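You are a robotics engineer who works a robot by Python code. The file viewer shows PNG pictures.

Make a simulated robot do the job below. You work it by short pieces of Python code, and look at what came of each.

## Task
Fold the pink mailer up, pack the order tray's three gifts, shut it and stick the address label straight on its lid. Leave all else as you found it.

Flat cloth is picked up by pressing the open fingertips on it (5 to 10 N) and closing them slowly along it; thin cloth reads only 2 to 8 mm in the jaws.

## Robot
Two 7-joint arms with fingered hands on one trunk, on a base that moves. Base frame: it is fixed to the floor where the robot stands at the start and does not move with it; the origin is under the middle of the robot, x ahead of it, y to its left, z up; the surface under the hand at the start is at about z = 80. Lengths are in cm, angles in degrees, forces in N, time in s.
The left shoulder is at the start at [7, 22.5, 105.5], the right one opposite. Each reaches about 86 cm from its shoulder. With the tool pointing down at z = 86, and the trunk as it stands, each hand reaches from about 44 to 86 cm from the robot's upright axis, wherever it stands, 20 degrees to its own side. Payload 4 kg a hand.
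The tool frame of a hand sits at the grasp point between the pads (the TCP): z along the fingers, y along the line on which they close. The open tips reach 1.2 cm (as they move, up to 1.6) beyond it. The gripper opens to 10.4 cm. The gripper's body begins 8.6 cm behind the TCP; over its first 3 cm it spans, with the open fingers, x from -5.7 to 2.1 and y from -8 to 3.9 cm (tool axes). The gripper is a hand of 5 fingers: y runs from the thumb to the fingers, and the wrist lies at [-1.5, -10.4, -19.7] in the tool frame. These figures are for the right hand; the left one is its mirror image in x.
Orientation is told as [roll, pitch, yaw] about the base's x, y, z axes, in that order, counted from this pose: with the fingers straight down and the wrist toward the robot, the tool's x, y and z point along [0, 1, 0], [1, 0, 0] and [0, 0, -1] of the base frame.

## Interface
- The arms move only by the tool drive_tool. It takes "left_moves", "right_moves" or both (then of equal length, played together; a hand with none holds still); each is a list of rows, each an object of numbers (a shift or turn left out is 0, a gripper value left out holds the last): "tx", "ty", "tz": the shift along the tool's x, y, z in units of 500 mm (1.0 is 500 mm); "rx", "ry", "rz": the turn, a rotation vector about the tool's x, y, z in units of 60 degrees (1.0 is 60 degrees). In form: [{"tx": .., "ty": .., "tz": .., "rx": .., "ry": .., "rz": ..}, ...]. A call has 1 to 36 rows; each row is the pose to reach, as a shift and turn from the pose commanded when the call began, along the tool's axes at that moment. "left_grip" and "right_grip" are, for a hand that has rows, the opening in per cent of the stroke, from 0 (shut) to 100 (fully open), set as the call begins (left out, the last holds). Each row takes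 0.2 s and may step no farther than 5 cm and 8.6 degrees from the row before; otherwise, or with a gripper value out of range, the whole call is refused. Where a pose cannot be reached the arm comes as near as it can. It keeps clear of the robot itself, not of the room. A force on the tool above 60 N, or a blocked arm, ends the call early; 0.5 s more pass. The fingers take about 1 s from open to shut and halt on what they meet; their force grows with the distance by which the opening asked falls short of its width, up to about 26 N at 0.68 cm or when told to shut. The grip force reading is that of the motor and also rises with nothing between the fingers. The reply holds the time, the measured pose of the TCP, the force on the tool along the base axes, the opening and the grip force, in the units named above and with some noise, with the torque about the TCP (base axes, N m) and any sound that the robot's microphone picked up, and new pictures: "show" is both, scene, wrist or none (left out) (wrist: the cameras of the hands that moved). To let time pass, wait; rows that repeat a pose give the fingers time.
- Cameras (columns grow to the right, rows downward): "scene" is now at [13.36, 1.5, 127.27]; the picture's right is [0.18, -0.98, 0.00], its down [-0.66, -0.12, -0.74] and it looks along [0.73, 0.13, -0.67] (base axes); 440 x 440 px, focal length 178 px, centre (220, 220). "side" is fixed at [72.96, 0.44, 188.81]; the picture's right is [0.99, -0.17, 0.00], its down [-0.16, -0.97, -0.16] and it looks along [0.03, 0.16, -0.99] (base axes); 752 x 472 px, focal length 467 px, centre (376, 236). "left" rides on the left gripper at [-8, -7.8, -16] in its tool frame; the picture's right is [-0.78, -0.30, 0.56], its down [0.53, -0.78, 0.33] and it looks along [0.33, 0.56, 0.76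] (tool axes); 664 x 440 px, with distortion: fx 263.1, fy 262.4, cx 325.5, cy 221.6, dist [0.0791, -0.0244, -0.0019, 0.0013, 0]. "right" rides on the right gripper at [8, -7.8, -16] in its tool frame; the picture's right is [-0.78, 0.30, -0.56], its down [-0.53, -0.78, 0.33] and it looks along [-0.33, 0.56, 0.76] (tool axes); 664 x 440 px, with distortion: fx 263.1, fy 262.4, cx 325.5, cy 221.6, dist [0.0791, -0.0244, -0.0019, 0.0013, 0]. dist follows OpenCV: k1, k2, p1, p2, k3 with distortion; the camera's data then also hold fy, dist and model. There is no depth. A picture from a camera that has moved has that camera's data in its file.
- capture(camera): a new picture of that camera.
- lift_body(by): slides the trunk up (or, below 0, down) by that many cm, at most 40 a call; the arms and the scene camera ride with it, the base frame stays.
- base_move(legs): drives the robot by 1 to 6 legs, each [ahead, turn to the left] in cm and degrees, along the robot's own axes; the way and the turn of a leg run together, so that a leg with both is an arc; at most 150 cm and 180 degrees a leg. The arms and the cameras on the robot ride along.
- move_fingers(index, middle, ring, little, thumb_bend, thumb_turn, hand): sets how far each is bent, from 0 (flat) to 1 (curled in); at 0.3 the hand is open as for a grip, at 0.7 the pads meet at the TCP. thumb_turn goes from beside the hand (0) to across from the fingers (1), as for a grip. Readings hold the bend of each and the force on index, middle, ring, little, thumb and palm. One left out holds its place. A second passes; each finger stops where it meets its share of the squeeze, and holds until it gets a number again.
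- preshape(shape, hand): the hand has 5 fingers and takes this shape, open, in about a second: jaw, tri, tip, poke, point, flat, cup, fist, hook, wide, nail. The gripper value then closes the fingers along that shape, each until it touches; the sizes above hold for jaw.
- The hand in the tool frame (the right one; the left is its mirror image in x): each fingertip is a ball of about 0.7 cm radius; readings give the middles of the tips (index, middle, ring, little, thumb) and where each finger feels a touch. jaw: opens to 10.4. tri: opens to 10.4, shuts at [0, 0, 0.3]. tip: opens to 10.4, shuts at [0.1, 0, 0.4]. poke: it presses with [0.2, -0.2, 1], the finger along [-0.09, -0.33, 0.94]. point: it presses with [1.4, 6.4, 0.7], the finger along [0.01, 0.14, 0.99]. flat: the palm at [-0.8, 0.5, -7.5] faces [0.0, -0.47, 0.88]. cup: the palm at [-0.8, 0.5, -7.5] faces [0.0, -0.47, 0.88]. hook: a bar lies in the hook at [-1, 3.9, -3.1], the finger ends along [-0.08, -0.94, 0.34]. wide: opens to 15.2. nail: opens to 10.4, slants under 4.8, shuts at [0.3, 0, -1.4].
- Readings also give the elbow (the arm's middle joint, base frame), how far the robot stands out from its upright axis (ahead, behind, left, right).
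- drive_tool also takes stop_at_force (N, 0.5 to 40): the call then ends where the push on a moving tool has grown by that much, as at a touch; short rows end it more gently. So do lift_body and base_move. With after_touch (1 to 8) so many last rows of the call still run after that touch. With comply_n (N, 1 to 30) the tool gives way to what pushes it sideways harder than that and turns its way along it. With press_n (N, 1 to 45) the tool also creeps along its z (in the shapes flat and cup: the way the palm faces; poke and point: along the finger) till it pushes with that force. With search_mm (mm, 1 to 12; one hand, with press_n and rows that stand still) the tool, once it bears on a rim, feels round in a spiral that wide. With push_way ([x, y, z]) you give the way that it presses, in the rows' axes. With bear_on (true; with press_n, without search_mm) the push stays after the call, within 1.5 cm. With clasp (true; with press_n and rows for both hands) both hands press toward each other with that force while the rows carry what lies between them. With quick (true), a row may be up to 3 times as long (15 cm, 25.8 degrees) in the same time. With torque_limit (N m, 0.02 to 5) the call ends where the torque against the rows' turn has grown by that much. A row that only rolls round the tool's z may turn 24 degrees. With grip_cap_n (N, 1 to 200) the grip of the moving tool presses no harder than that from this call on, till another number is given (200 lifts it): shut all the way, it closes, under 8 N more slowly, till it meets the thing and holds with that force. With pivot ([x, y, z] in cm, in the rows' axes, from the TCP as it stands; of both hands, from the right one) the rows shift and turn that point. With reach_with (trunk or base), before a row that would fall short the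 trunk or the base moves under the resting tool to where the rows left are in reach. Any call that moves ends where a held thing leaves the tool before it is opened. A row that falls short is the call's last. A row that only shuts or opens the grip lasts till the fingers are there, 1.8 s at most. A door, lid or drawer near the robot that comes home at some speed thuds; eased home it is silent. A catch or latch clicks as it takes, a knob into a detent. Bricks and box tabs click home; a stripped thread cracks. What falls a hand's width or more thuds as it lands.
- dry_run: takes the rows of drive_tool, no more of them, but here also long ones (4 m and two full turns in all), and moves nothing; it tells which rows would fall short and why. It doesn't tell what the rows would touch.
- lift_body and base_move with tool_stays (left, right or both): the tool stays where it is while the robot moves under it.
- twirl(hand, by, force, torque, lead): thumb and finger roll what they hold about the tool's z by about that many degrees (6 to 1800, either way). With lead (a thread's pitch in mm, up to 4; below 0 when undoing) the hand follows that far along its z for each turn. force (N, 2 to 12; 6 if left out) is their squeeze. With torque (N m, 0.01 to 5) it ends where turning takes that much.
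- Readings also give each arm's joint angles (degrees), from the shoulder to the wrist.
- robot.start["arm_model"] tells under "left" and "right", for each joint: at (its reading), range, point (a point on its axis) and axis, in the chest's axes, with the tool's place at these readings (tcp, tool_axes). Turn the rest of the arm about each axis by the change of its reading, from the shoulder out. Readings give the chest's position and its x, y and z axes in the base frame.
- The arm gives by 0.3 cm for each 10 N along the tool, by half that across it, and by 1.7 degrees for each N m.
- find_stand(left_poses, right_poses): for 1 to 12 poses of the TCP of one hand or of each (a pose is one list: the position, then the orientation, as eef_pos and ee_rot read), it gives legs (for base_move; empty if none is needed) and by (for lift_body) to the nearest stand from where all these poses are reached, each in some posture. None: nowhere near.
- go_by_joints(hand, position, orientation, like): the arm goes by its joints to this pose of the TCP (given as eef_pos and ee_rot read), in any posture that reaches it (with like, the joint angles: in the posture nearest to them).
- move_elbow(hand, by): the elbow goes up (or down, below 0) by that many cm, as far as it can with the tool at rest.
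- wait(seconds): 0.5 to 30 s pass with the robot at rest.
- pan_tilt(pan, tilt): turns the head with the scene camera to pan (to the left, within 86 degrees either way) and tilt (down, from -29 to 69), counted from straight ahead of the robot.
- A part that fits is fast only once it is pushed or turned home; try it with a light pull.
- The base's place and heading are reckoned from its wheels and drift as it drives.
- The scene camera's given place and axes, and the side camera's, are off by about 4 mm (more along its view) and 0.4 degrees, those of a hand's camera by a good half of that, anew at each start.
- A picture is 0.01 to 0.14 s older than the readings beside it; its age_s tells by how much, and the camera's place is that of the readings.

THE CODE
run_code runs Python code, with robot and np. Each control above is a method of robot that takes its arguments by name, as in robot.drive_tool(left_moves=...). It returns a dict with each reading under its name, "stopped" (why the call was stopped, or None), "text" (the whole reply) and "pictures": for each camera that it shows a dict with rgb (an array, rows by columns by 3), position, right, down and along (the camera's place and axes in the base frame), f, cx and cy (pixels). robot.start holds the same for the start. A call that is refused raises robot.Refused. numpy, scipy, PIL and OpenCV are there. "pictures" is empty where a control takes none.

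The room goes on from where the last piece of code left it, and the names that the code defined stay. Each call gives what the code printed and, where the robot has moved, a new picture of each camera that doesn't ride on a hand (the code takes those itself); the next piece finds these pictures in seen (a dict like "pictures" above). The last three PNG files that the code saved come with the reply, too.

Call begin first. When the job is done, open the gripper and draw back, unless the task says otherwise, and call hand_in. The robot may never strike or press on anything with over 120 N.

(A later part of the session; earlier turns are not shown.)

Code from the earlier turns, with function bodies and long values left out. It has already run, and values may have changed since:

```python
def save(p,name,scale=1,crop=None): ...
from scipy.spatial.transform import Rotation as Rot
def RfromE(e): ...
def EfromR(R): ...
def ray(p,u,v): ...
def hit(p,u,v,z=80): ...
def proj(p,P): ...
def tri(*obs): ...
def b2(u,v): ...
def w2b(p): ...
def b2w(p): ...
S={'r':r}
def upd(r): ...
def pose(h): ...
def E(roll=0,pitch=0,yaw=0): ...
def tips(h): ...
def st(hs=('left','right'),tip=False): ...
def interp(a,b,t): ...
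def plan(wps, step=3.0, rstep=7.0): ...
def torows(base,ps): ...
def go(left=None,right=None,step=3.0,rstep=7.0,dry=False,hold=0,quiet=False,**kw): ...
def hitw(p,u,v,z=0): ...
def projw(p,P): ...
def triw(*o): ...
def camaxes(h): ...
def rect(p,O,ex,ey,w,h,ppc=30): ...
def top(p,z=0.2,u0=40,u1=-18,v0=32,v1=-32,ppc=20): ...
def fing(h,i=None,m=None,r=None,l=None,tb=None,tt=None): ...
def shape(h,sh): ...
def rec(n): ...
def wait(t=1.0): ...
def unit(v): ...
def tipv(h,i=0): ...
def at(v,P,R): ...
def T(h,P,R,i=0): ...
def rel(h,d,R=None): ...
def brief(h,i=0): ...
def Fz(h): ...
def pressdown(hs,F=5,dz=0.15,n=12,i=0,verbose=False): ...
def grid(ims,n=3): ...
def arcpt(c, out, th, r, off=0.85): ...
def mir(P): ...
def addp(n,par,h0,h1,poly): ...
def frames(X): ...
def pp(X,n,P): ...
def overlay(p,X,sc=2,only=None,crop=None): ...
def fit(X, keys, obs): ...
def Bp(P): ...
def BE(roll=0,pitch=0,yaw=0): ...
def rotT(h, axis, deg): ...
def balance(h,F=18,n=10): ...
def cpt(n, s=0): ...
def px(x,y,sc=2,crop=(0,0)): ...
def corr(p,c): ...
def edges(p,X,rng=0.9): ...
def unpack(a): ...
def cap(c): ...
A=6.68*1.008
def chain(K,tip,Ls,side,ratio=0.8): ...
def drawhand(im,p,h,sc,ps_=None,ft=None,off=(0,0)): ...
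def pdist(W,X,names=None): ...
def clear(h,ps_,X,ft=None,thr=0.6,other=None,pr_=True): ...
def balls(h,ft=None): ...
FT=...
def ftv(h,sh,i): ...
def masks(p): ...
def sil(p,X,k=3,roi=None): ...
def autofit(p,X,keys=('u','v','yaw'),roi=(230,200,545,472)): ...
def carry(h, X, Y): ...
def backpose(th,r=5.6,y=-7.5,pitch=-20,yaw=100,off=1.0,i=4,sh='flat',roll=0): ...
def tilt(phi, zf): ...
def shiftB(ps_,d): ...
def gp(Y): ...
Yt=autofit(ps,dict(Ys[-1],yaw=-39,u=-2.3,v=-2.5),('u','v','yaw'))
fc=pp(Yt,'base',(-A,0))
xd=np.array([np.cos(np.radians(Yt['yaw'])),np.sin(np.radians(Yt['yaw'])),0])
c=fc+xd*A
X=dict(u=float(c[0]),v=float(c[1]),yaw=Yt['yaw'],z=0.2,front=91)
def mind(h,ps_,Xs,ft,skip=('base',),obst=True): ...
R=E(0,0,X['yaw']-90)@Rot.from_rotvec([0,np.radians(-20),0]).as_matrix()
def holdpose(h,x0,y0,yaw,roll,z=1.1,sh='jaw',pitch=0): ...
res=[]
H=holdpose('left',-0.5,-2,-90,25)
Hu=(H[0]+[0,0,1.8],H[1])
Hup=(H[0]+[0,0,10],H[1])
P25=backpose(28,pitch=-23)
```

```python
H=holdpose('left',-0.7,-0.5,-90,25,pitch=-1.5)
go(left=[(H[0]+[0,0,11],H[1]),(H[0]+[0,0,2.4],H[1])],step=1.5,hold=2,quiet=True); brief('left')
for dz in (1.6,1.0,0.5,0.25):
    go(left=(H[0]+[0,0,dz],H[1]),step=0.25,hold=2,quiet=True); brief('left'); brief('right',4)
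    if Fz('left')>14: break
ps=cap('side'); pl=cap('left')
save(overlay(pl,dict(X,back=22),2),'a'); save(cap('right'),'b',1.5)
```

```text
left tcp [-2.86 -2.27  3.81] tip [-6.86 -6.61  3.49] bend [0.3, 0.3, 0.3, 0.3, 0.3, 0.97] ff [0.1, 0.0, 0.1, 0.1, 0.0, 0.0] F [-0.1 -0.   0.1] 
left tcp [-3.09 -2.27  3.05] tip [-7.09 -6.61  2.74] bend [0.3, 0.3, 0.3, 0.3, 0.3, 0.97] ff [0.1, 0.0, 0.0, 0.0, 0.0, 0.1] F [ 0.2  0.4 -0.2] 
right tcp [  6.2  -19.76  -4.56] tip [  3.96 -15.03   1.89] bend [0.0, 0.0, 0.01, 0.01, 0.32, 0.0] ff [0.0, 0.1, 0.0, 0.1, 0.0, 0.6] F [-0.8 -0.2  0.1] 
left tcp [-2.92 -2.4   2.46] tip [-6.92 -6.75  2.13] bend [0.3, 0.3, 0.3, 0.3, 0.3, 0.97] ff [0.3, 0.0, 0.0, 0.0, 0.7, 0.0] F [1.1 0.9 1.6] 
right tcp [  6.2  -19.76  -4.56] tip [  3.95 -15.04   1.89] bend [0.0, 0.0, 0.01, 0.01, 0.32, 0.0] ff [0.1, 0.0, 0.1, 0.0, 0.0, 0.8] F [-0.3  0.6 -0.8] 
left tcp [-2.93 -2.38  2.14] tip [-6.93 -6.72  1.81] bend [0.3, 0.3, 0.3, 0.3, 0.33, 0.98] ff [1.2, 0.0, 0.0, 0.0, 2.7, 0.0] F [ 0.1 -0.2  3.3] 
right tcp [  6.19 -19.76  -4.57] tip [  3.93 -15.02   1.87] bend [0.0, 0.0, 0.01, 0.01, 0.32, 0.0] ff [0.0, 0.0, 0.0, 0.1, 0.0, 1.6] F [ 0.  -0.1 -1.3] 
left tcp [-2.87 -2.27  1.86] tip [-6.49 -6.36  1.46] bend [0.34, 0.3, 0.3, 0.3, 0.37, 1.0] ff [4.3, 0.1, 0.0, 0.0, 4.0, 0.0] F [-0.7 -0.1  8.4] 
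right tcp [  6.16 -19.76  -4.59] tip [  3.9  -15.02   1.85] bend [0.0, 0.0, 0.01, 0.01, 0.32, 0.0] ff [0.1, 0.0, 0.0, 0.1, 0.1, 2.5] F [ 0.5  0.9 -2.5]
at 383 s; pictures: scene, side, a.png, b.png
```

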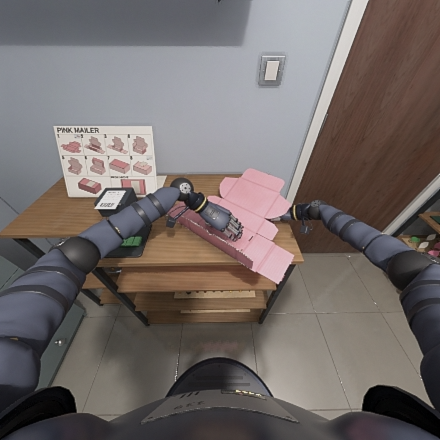

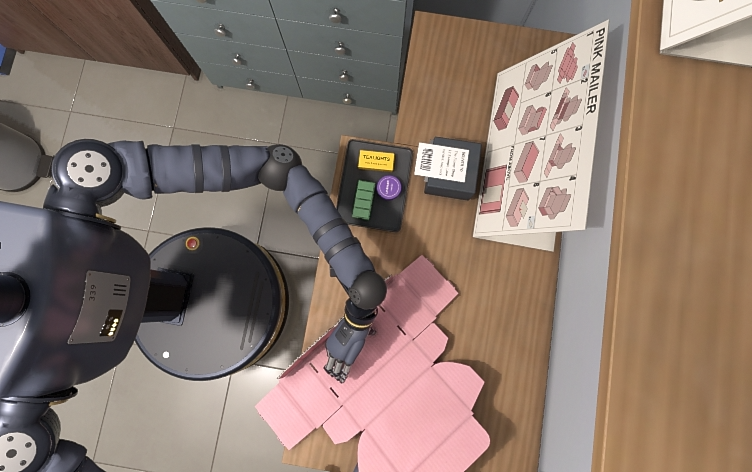

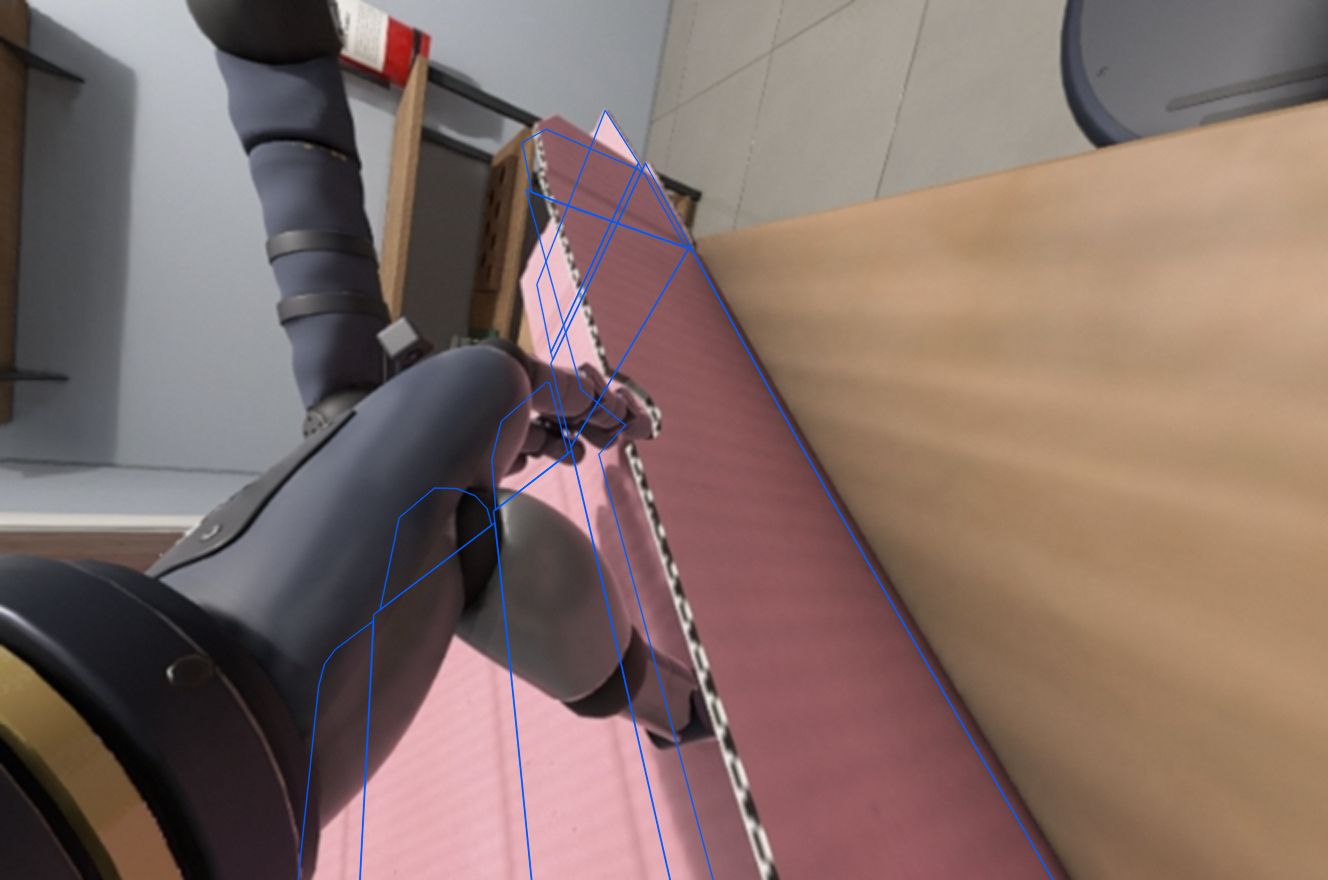

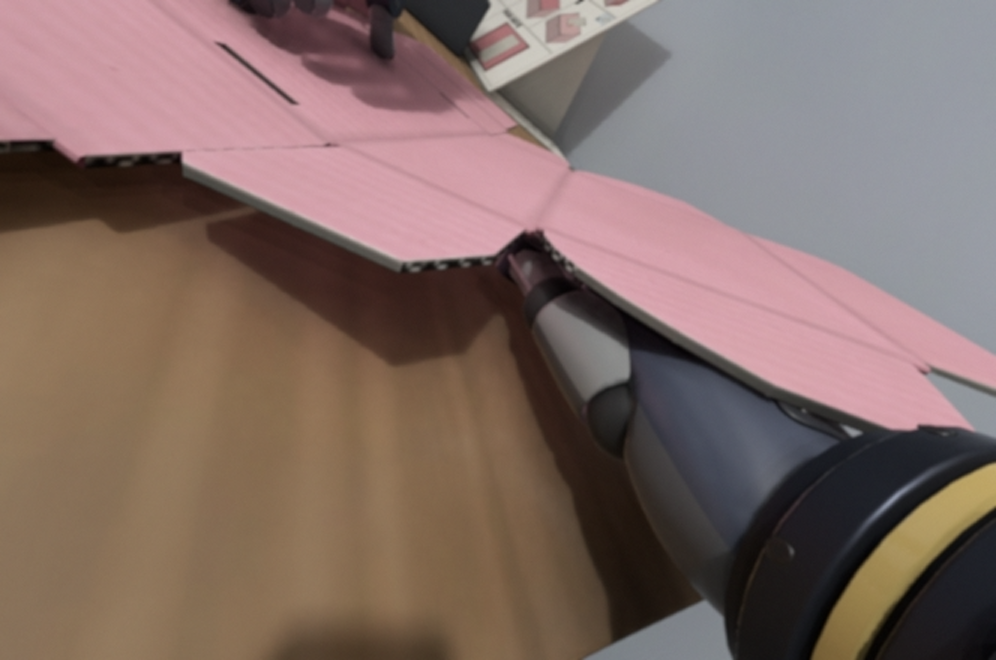

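```python
balance('left',19); print(tips('left'))
ims=[]
for ths in [(28,),(38,48),(58,68),(78,)]:
    go(right=[backpose(t,pitch=-23 if t<40 else -20) for t in ths],step=0.5,hold=3,quiet=True); brief('right',4); brief('left')
    ims.append(overlay(cap('right'),dict(X,back=ths[-1]),1))
    if Fz('left')>32: break
save(grid(ims,2),'a'); ps=cap('side'); save(overlay(ps,dict(X,back=ths[-1]),4,crop=(240,210,510,472)),'b')
```

```text
left tcp [-2.95 -2.22  1.5 ] tip [-6.27 -5.88  1.01] bend [0.37, 0.3, 0.3, 0.3, 0.38, 0.98] ff [8.7, 0.0, 0.0, 0.0, 7.9, 0.1] F [-0.6 -0.  16.3] 
[[-6.27 -5.88  1.01]
 [-5.76 -7.57  1.84]
 [-4.74 -8.36  2.91]
 [-4.02 -8.51  5.38]
 [ 0.69  2.26  1.16]]
right tcp [  4.47 -20.48  -4.7 ] tip [  2.48 -15.63   1.75] bend [0.0, 0.0, 0.01, 0.01, 0.32, 0.0] ff [0.0, 0.1, 0.0, 0.1, 0.0, 2.5] F [ 0.8 -0.2 -2.8] 
left tcp [-2.95 -2.22  1.5 ] tip [-6.27 -5.88  1.01] bend [0.37, 0.3, 0.3, 0.3, 0.38, 0.98] ff [8.9, 0.0, 0.0, 0.0, 7.9, 0.1] F [-1.   0.7 16.5] 
right tcp [  3.7  -20.32  -2.78] tip [  1.99 -15.06   3.56] bend [0.0, 0.0, 0.01, 0.01, 0.7, 0.0] ff [0.0, 0.0, 0.0, 0.0, 5.6, 0.0] F [ 1.9 -1.2 -5.3] 
left tcp [-2.95 -2.22  1.5 ] tip [-6.27 -5.88  1.01] bend [0.37, 0.3, 0.3, 0.3, 0.38, 0.98] ff [9.8, 0.0, 0.0, 0.0, 8.7, 0.0] F [-1.3  1.6 17.8] 
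right tcp [  2.59 -19.35  -1.07] tip [  0.97 -14.14   5.37] bend [0.0, 0.0, 0.01, 0.01, 0.7, 0.0] ff [0.0, 0.1, 0.0, 0.1, 3.8, 0.1] F [ 2.7 -1.7 -2.5] 
left tcp [-2.96 -2.23  1.5 ] tip [-6.28 -5.88  1.01] bend [0.37, 0.3, 0.3, 0.3, 0.38, 0.98] ff [9.6, 0.1, 0.0, 0.0, 8.8, 0.1] F [-0.7  0.9 18.2] 
right tcp [  1.75 -18.64  -0.62] tip [  0.12 -13.43   5.81] bend [0.0, 0.0, 0.01, 0.01, 0.72, 0.0] ff [0.0, 0.1, 0.0, 0.1, 2.8, 0.0] F [ 0.9 -2.7 -0.7] 
left tcp [-2.98 -2.21  1.49] tip [-6.3  -5.86  1.  ] bend [0.37, 0.3, 0.3, 0.3, 0.38, 0.98] ff [10.2, 0.0, 0.1, 0.0, 7.5, 0.0] F [ 0.1  1.9 17.7]
at 402 s; pictures: scene, side, a.png, b.png
```

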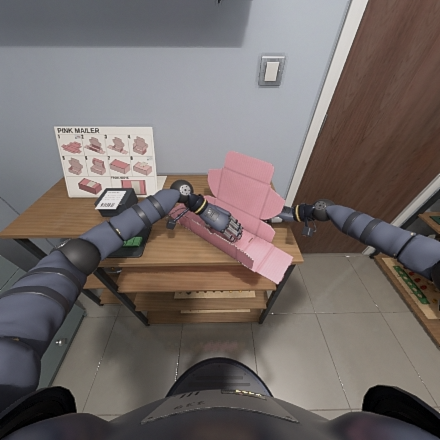

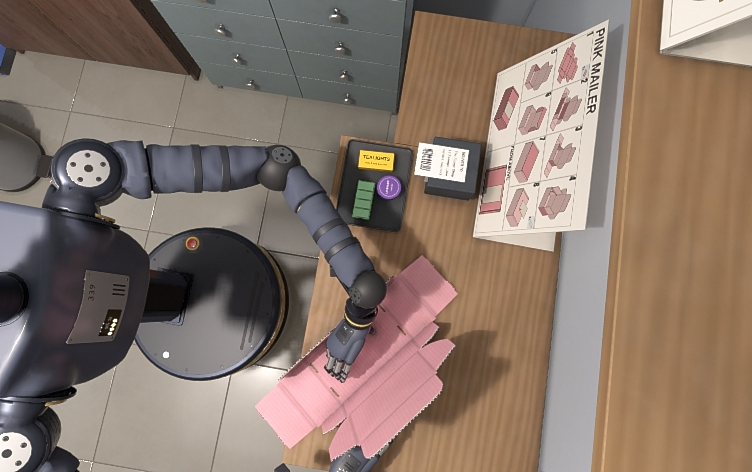

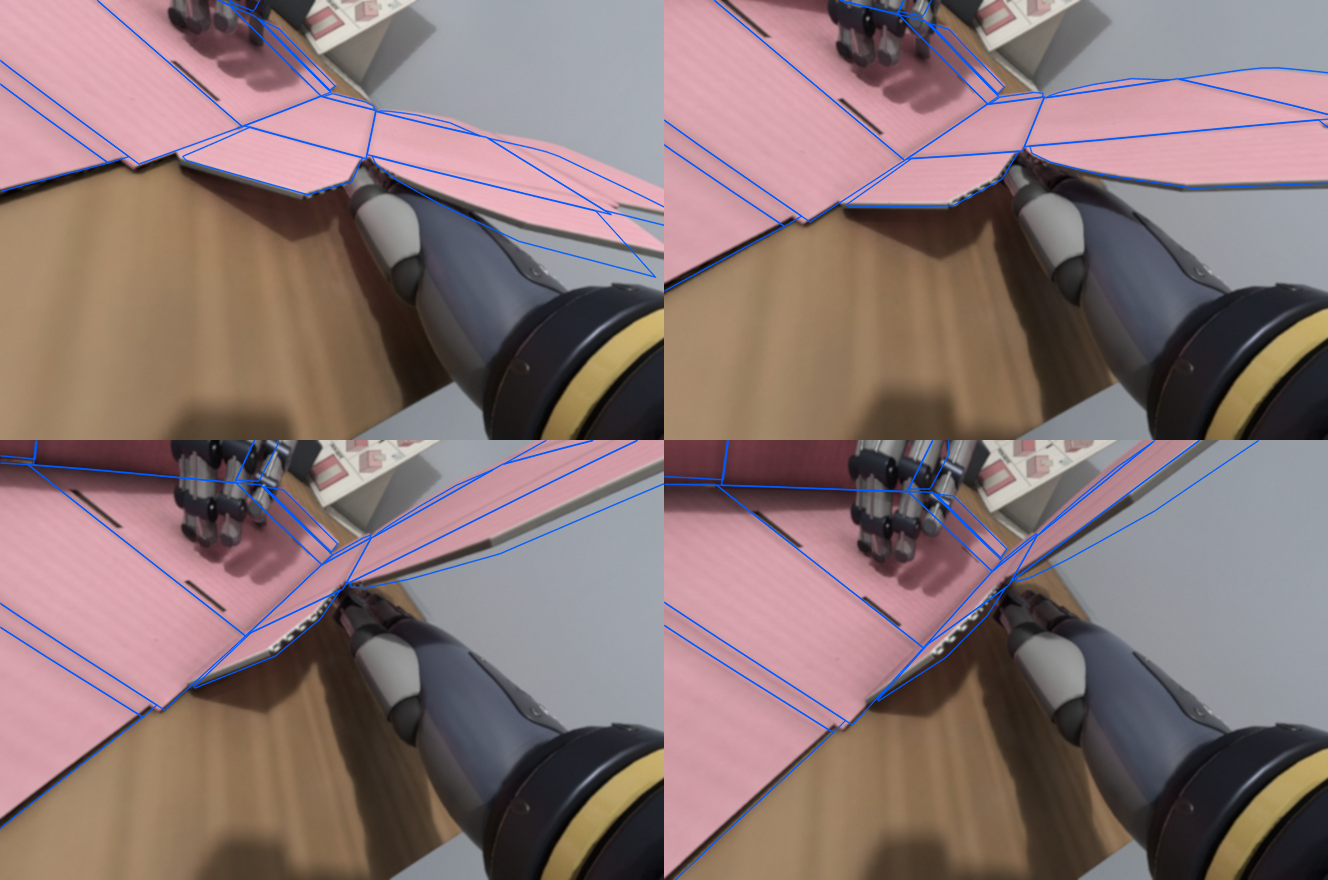

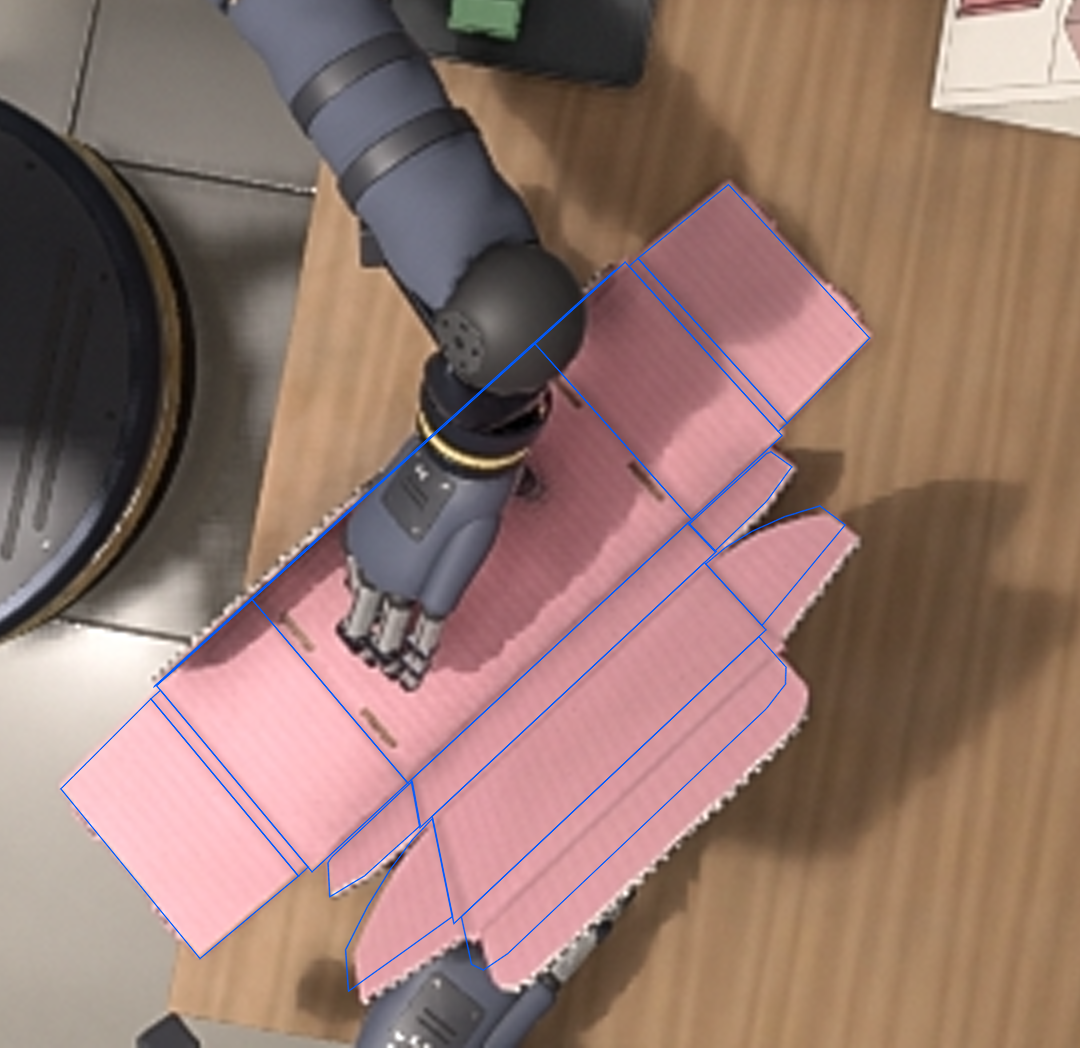

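```python
for ths in [(88,98),(106,112)]:
    go(right=[backpose(t,r=5.3) for t in ths],step=0.5,hold=3,quiet=True); brief('right',4); brief('left'); print([l for l in S['r']['text'].split('\n') if 'reach' in l or 'sound' in l])
pr=cap('right'); ps=cap('side'); Y=dict(X,back=108)
save(overlay(pr,Y,2),'a'); save(overlay(ps,Y,4,crop=(240,210,510,472)),'b')
```

```text
right tcp [  0.36 -17.81  -0.91] tip [ -0.65 -12.69   5.49] bend [0.0, 0.0, 0.01, 0.01, 0.72, 0.0] ff [0.0, 0.0, 0.1, 0.0, 3.3, 0.0] F [ 3.2 -2.4  0.7] 
left tcp [-2.97 -2.22  1.49] tip [-6.29 -5.88  1.02] bend [0.37, 0.3, 0.3, 0.3, 0.38, 0.98] ff [9.6, 0.0, 0.0, 0.0, 8.4, 0.1] F [-1.5  1.2 17.7] 
[]
right tcp [ -0.76 -16.8   -0.9 ] tip [ -1.72 -11.79   5.54] bend [0.0, 0.0, 0.01, 0.01, 0.73, 0.0] ff [0.0, 0.0, 0.0, 0.0, 3.6, 0.0] F [ 3.6 -2.4 -0.3] 
left tcp [-2.97 -2.22  1.5 ] tip [-6.29 -5.88  1.03] bend [0.37, 0.3, 0.3, 0.3, 0.38, 0.98] ff [9.7, 0.1, 0.0, 0.0, 8.5, 0.0] F [-1.5  1.3 17.3] 
[]
at 408 s; pictures: scene, side, a.png, b.png
```

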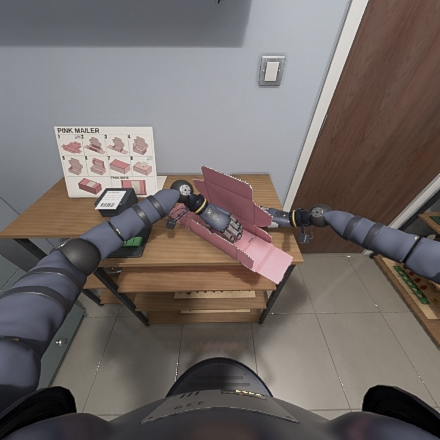

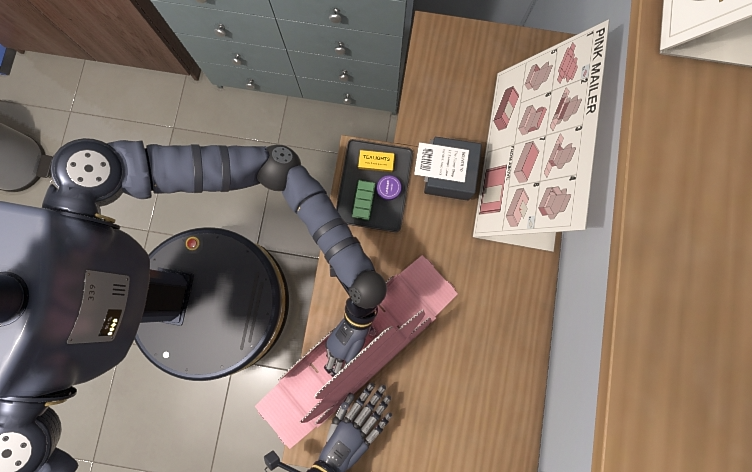

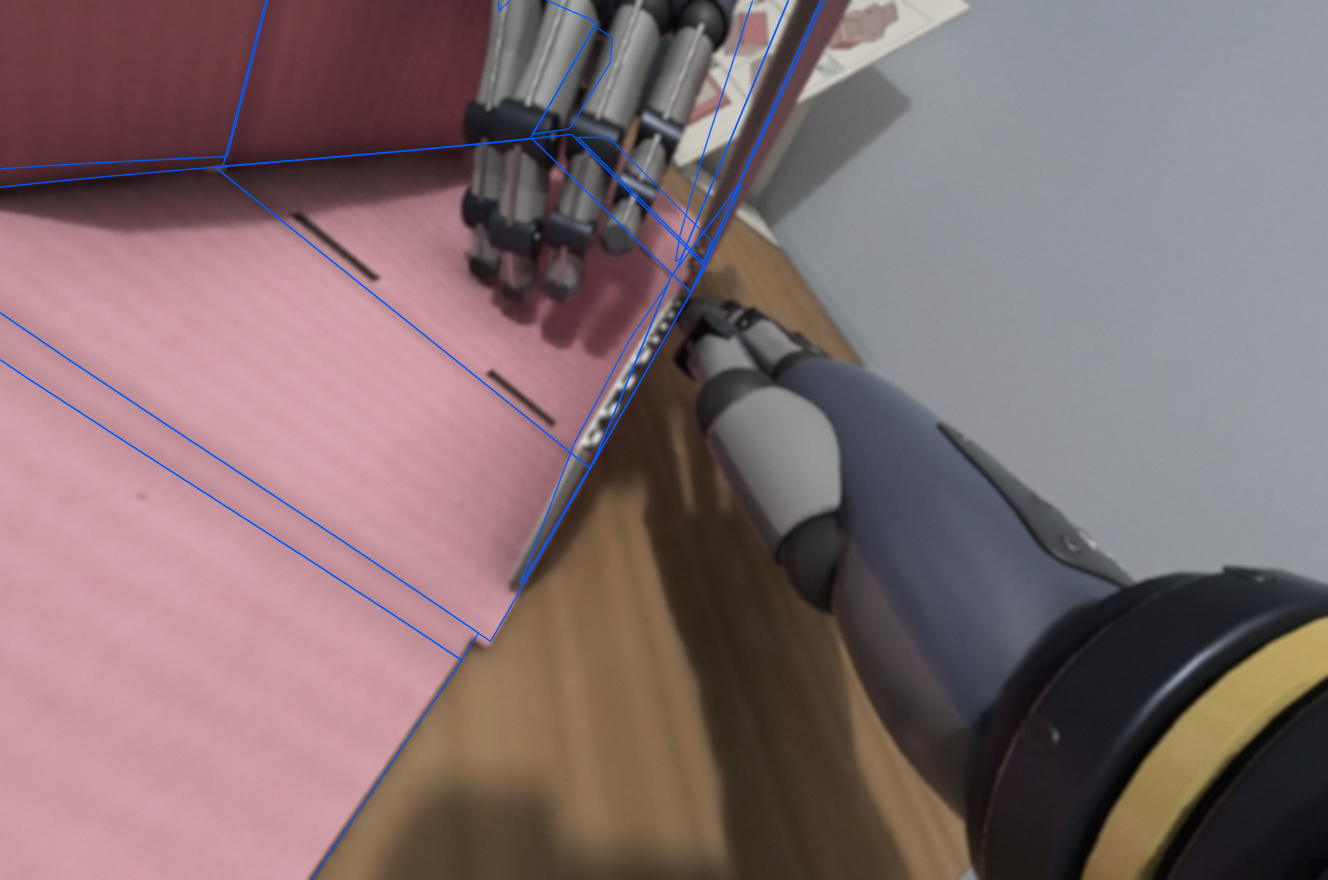

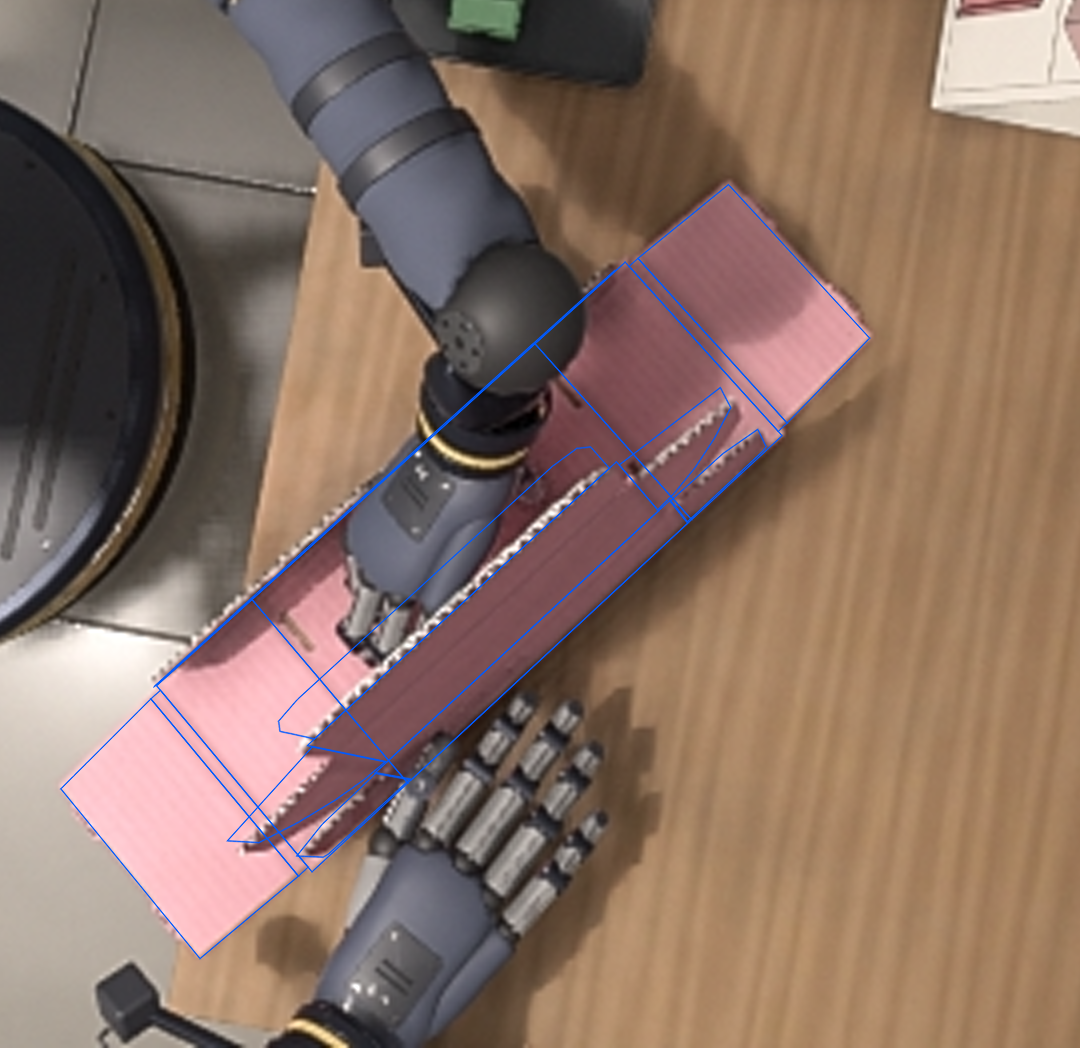

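```python
for ths in [(120,),(126,)]:
    go(right=[backpose(t,r=5.3) for t in ths],step=0.4,hold=3,quiet=True); brief('right',4); brief('left'); print([l for l in S['r']['text'].split('\n') if 'reach' in l or 'sound' in l])
pr=cap('right'); ps=cap('side'); Y=dict(X,back=119)
a=overlay(pr,Y,2,crop=(200,0,450,330)); b=overlay(ps,Y,4,crop=(270,280,450,445))
go(right=[backpose(t,r=5.3) for t in (110,95,80,70)],step=0.5,hold=3,quiet=True); wait(1)
pr=cap('right'); ps=cap('side'); Y=dict(X,back=90)
c_=overlay(pr,Y,2,crop=(200,0,450,330)); d_=overlay(ps,Y,4,crop=(270,280,450,445))
save(np.vstack([np.hstack([a,b]),np.hstack([c_,d_])]),'a')
```

```text
right tcp [ -1.22 -16.42  -1.07] tip [ -2.47 -11.32   5.42] bend [0.0, 0.0, 0.01, 0.01, 0.71, 0.0] ff [0.0, 0.0, 0.0, 0.0, 3.2, 0.1] F [ 2.7 -2.1  0.6] 
left tcp [-2.97 -2.22  1.49] tip [-6.29 -5.88  1.02] bend [0.37, 0.3, 0.3, 0.3, 0.38, 0.98] ff [9.8, 0.1, 0.0, 0.1, 8.2, 0.0] F [-0.2  1.1 17.6] 
[]
right tcp [ -1.71 -16.07  -1.18] tip [ -2.65 -11.2    5.26] bend [0.0, 0.0, 0.01, 0.01, 0.74, 0.0] ff [0.0, 0.0, 0.1, 0.1, 5.2, 0.0] F [ 3.5 -2.8  1.7] 
left tcp [-2.99 -2.21  1.49] tip [-6.31 -5.86  1.02] bend [0.37, 0.3, 0.3, 0.3, 0.38, 0.98] ff [9.7, 0.0, 0.0, 0.0, 8.3, 0.9] F [-2.6  1.7 17.4] 
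[]
at 419 s; pictures: scene, side, a.png
```

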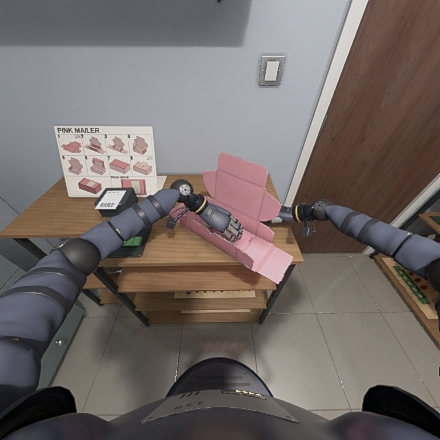

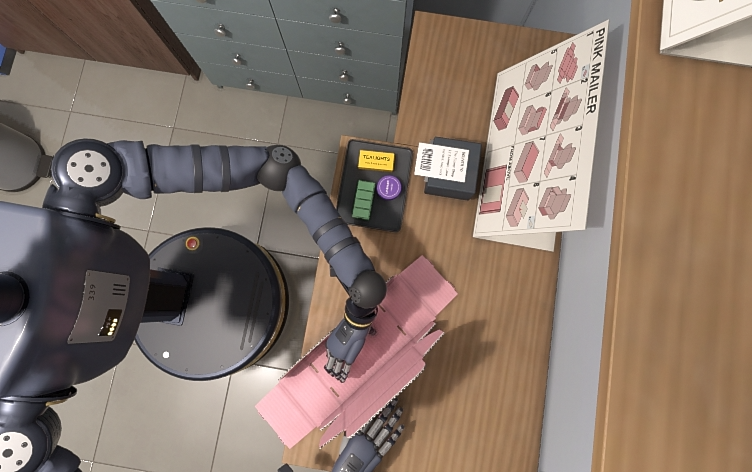

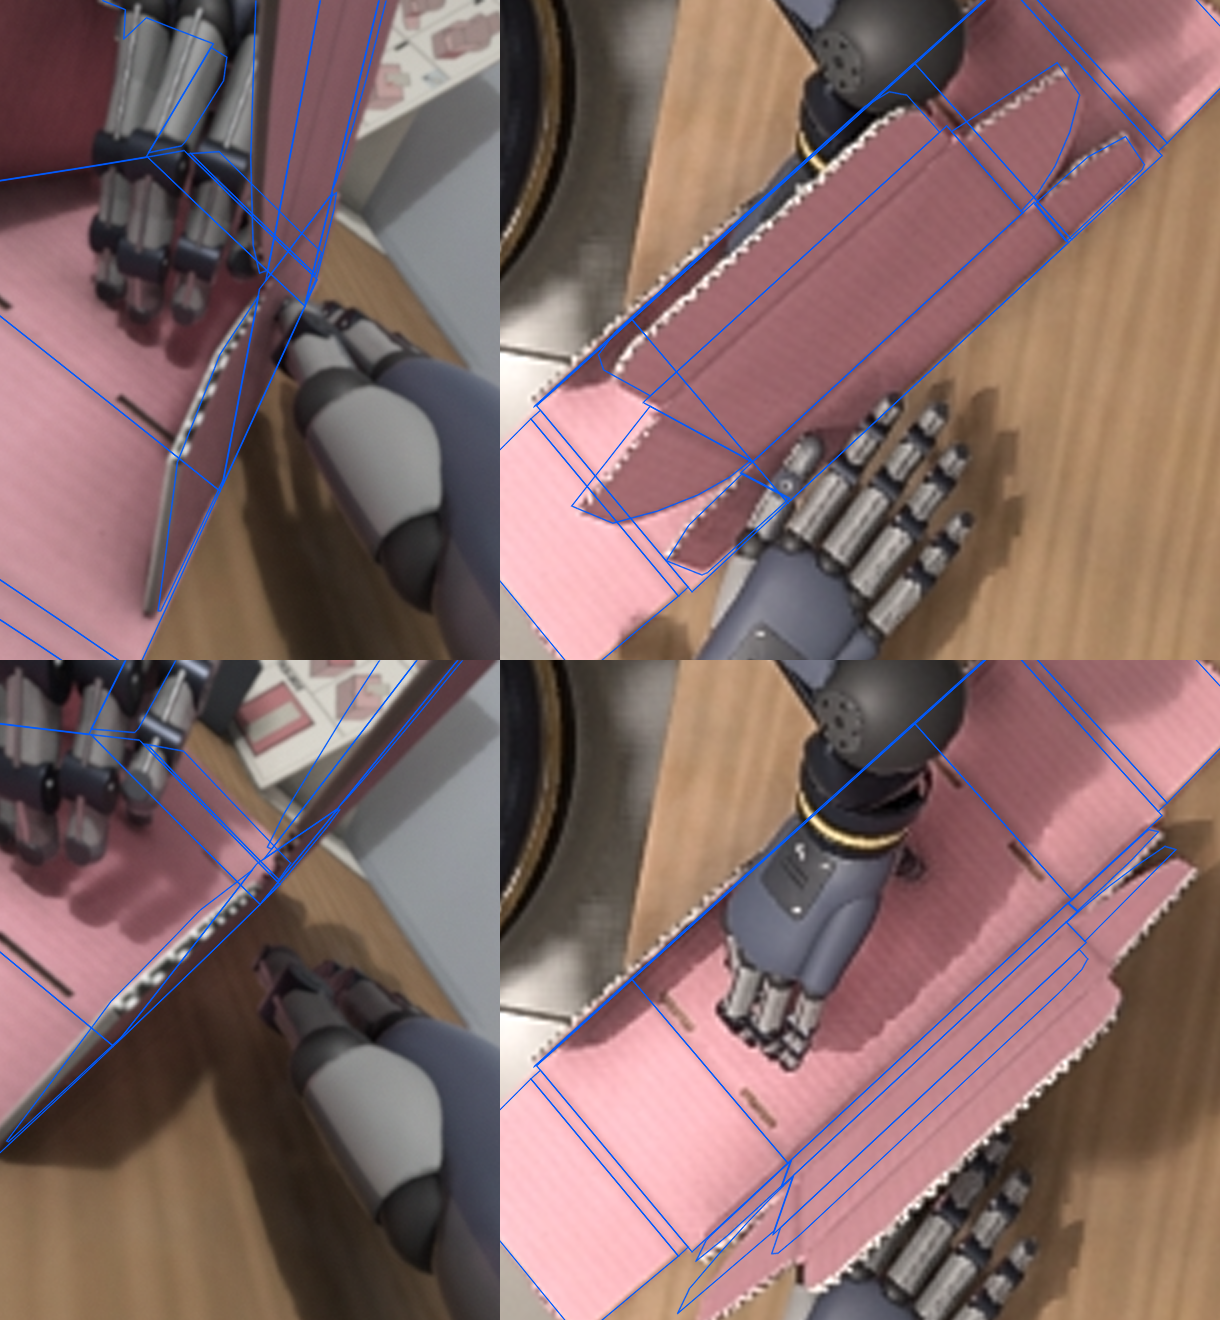

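```python
Y=autofit(ps,dict(X,back=86),('back',))
go(right=[backpose(t,r=5.3) for t in (85,100,115,125)],step=0.6,quiet=True)
go(right=backpose(132,r=5.3),step=0.3,hold=3,quiet=True); brief('right',4); brief('left'); print([l for l in S['r']['text'].split('\n') if 'reach' in l or 'sound' in l])
go(right=[backpose(t,r=5.3) for t in (115,100,85,70)],step=0.5,hold=3,quiet=True); wait(1)
pr=cap('right'); ps=cap('side'); Y=autofit(ps,dict(X,back=88),('back',))
save(np.hstack([overlay(pr,Y,2,crop=(200,0,450,330)),overlay(ps,Y,4,crop=(270,280,470,445))]),'a')
```

```text
{'back': 85.08}
right tcp [ -1.98 -15.87  -1.32] tip [ -3.21 -10.92   5.21] bend [0.01, 0.0, 0.01, 0.01, 0.75, 0.0] ff [0.0, 0.0, 0.0, 0.0, 12.2, 0.0] F [ 6.7 -7.4  6.4] 
left tcp [-3.06 -2.34  1.43] tip [-6.24 -6.03  0.99] bend [0.37, 0.3, 0.3, 0.3, 0.38, 0.98] ff [11.9, 0.0, 0.0, 1.3, 8.6, 2.7] F [-2.9  3.9 17.7] 
[]
{'back': 92.45}
at 430 s; pictures: scene, side, a.png
```

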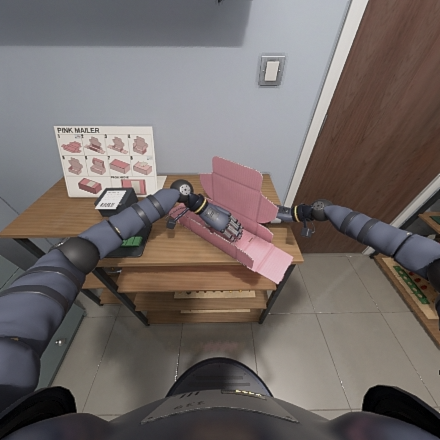

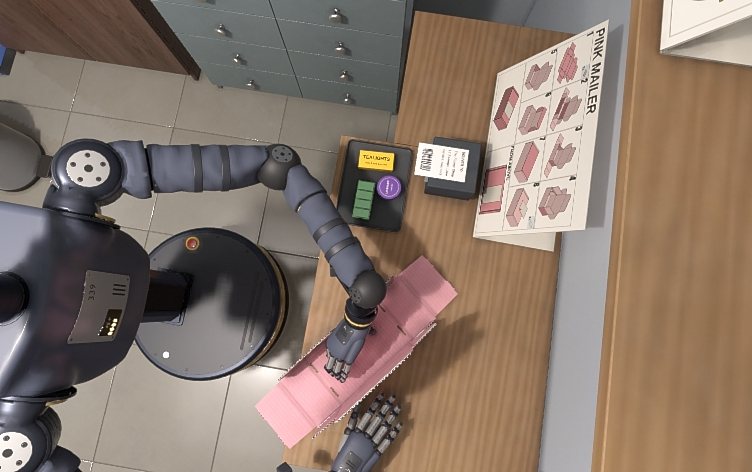

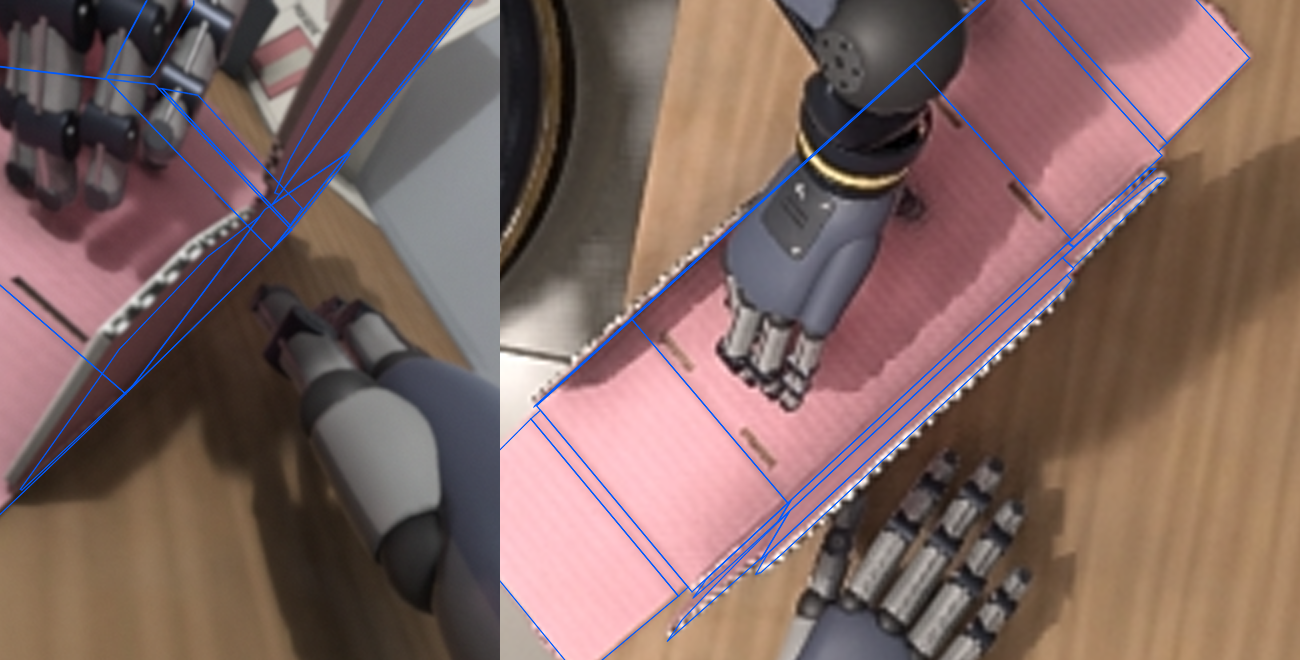

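```python
X['back']=92.4
go(right=[shiftB(pose('right'),[1,-14,3]),shiftB(pose('right'),[0,-20,10])],step=2,quiet=True)
shape('right','point'); wait(1)
def onpanel(h,Y,n,xy,side,R,sh='point',i=0,off=0.85):
    # fingertip on a panel; side +1 inner face, -1 outer face
    return at(ftv(h,sh,i),pp(Y,n,[xy[0],xy[1],side*off]),R)
RR=BE(0,-15,50)
def lidpull(b,l_): return dict(X,back=b,lid=l_)
Ys=[lidpull(105,0),lidpull(92,0),lidpull(80,-7),lidpull(70,-13),lidpull(61,-18)]
path=[onpanel('right',Y,'lid',(21,-7),1,RR) for Y in Ys]; path=[shiftB(path[0],[0,-16,0])]+path
for q,Y in zip(path,[X,X]+Ys[1:]): clear('right',q,Y,FT['point'],other=(pose('left'),))
d=go(right=path,dry=True)
```

```text
clear
clear
lid:idx3-0.1,idx2-0.1,idx1+0.5  wingR:lit1-0.3,lit2-0.0,ring1-0.0,ring2+0.6
lid:idx3+0.0,idx2+0.5
lid:idx3+0.0
lid:idx3+0.0
right hand would fall short: row 7, 8, 9, 10, 11, 12 (row 7: joint 4 at its end (1 is at the shoulder); short by 1.3 cm and 4.0 degrees; another posture of the arm reaches the last pose; with reach_with the robot looks for a place from which the rows are in reach)
right fingertips at the last pose, as now bent (base frame): [[69.1, -24.2, 91.8], [60.7, -25.5, 95.6], [60.0, -26.9, 96.1], [59.8, -28.1, 96.5], [65.4, -23.4, 93.6]]
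at 437 s; pictures: scene, side
```

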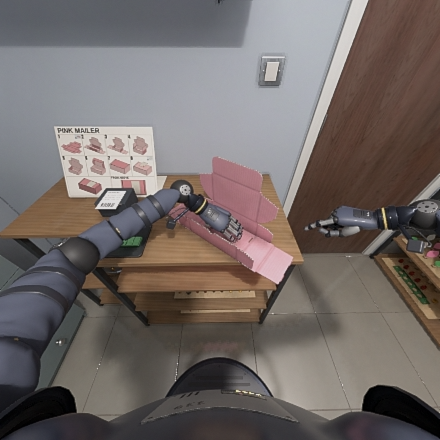

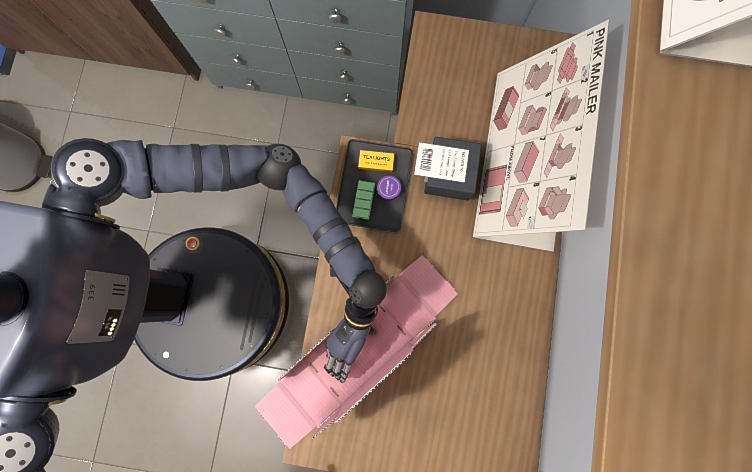

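```python
RR=BE(0,0,62)
Ys=[lidpull(105,0),lidpull(92,0),lidpull(80,-7),lidpull(70,-13),lidpull(63,-15)]
path=[onpanel('right',Y,'lid',(21,-7),1,RR) for Y in Ys]; path=[shiftB(path[0],[2,-17,-2]),shiftB(path[0],[0,-8,0])]+path
for q,Y in zip(path,[X,X,X]+Ys[1:]): clear('right',q,Y,FT['point'],other=(pose('left'),))
d=go(right=path,dry=True)
if 'every row' in d['text']:
    go(right=path[:3],step=1.5,quiet=True); go(right=path[3:],step=0.6,hold=3,quiet=True); brief('right')
    ps1=cap('side'); pr1=cap('right')
    go(right=path[2:-1][::-1],step=0.6,hold=3,quiet=True); wait(1)
    ps=cap('side'); Y=autofit(ps,dict(X,back=89),('back',))
    save(np.hstack([overlay(ps1,Ys[-1],3,crop=(270,260,500,472)),overlay(ps,Y,3,crop=(270,260,500,472))]),'a'); save(overlay(pr1,Ys[-1],1.5),'b')
```

```text
clear
clear
clear
lid:idx3-0.4,idx2-0.4,idx1-0.4,palm+0.1  tuck:idx1+0.1,palm+0.3,mid1+0.4,idx2+0.6  wingR:ring2-1.0,ring1-1.0,mid1-0.7,mid2-0.2
lid:idx3+0.0,idx2+0.2  wingR:ring1-0.2,ring2-0.2,lit1-0.1,lit2-0.1
lid:idx3+0.0
lid:idx3+0.0
every row is in reach
right fingertips at the last pose, as now bent (base frame): [[68.7, -23.6, 92.4], [61.9, -26.5, 98.1], [61.8, -28.0, 98.7], [61.8, -29.2, 99.1], [65.5, -23.5, 95.1]]
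right tcp [ -0.62 -20.24  12.35] tip [  4.51 -16.55  12.3 ] bend [0.29, 1.0, 1.0, 1.0, 0.99, 0.87] ff [0.2, 0.0, 0.0, 0.0, 0.0, 0.1] F [-0.5 -0.4  0. ] 
{'back': 65.18}
at 456 s; pictures: scene, side, a.png, b.png
```

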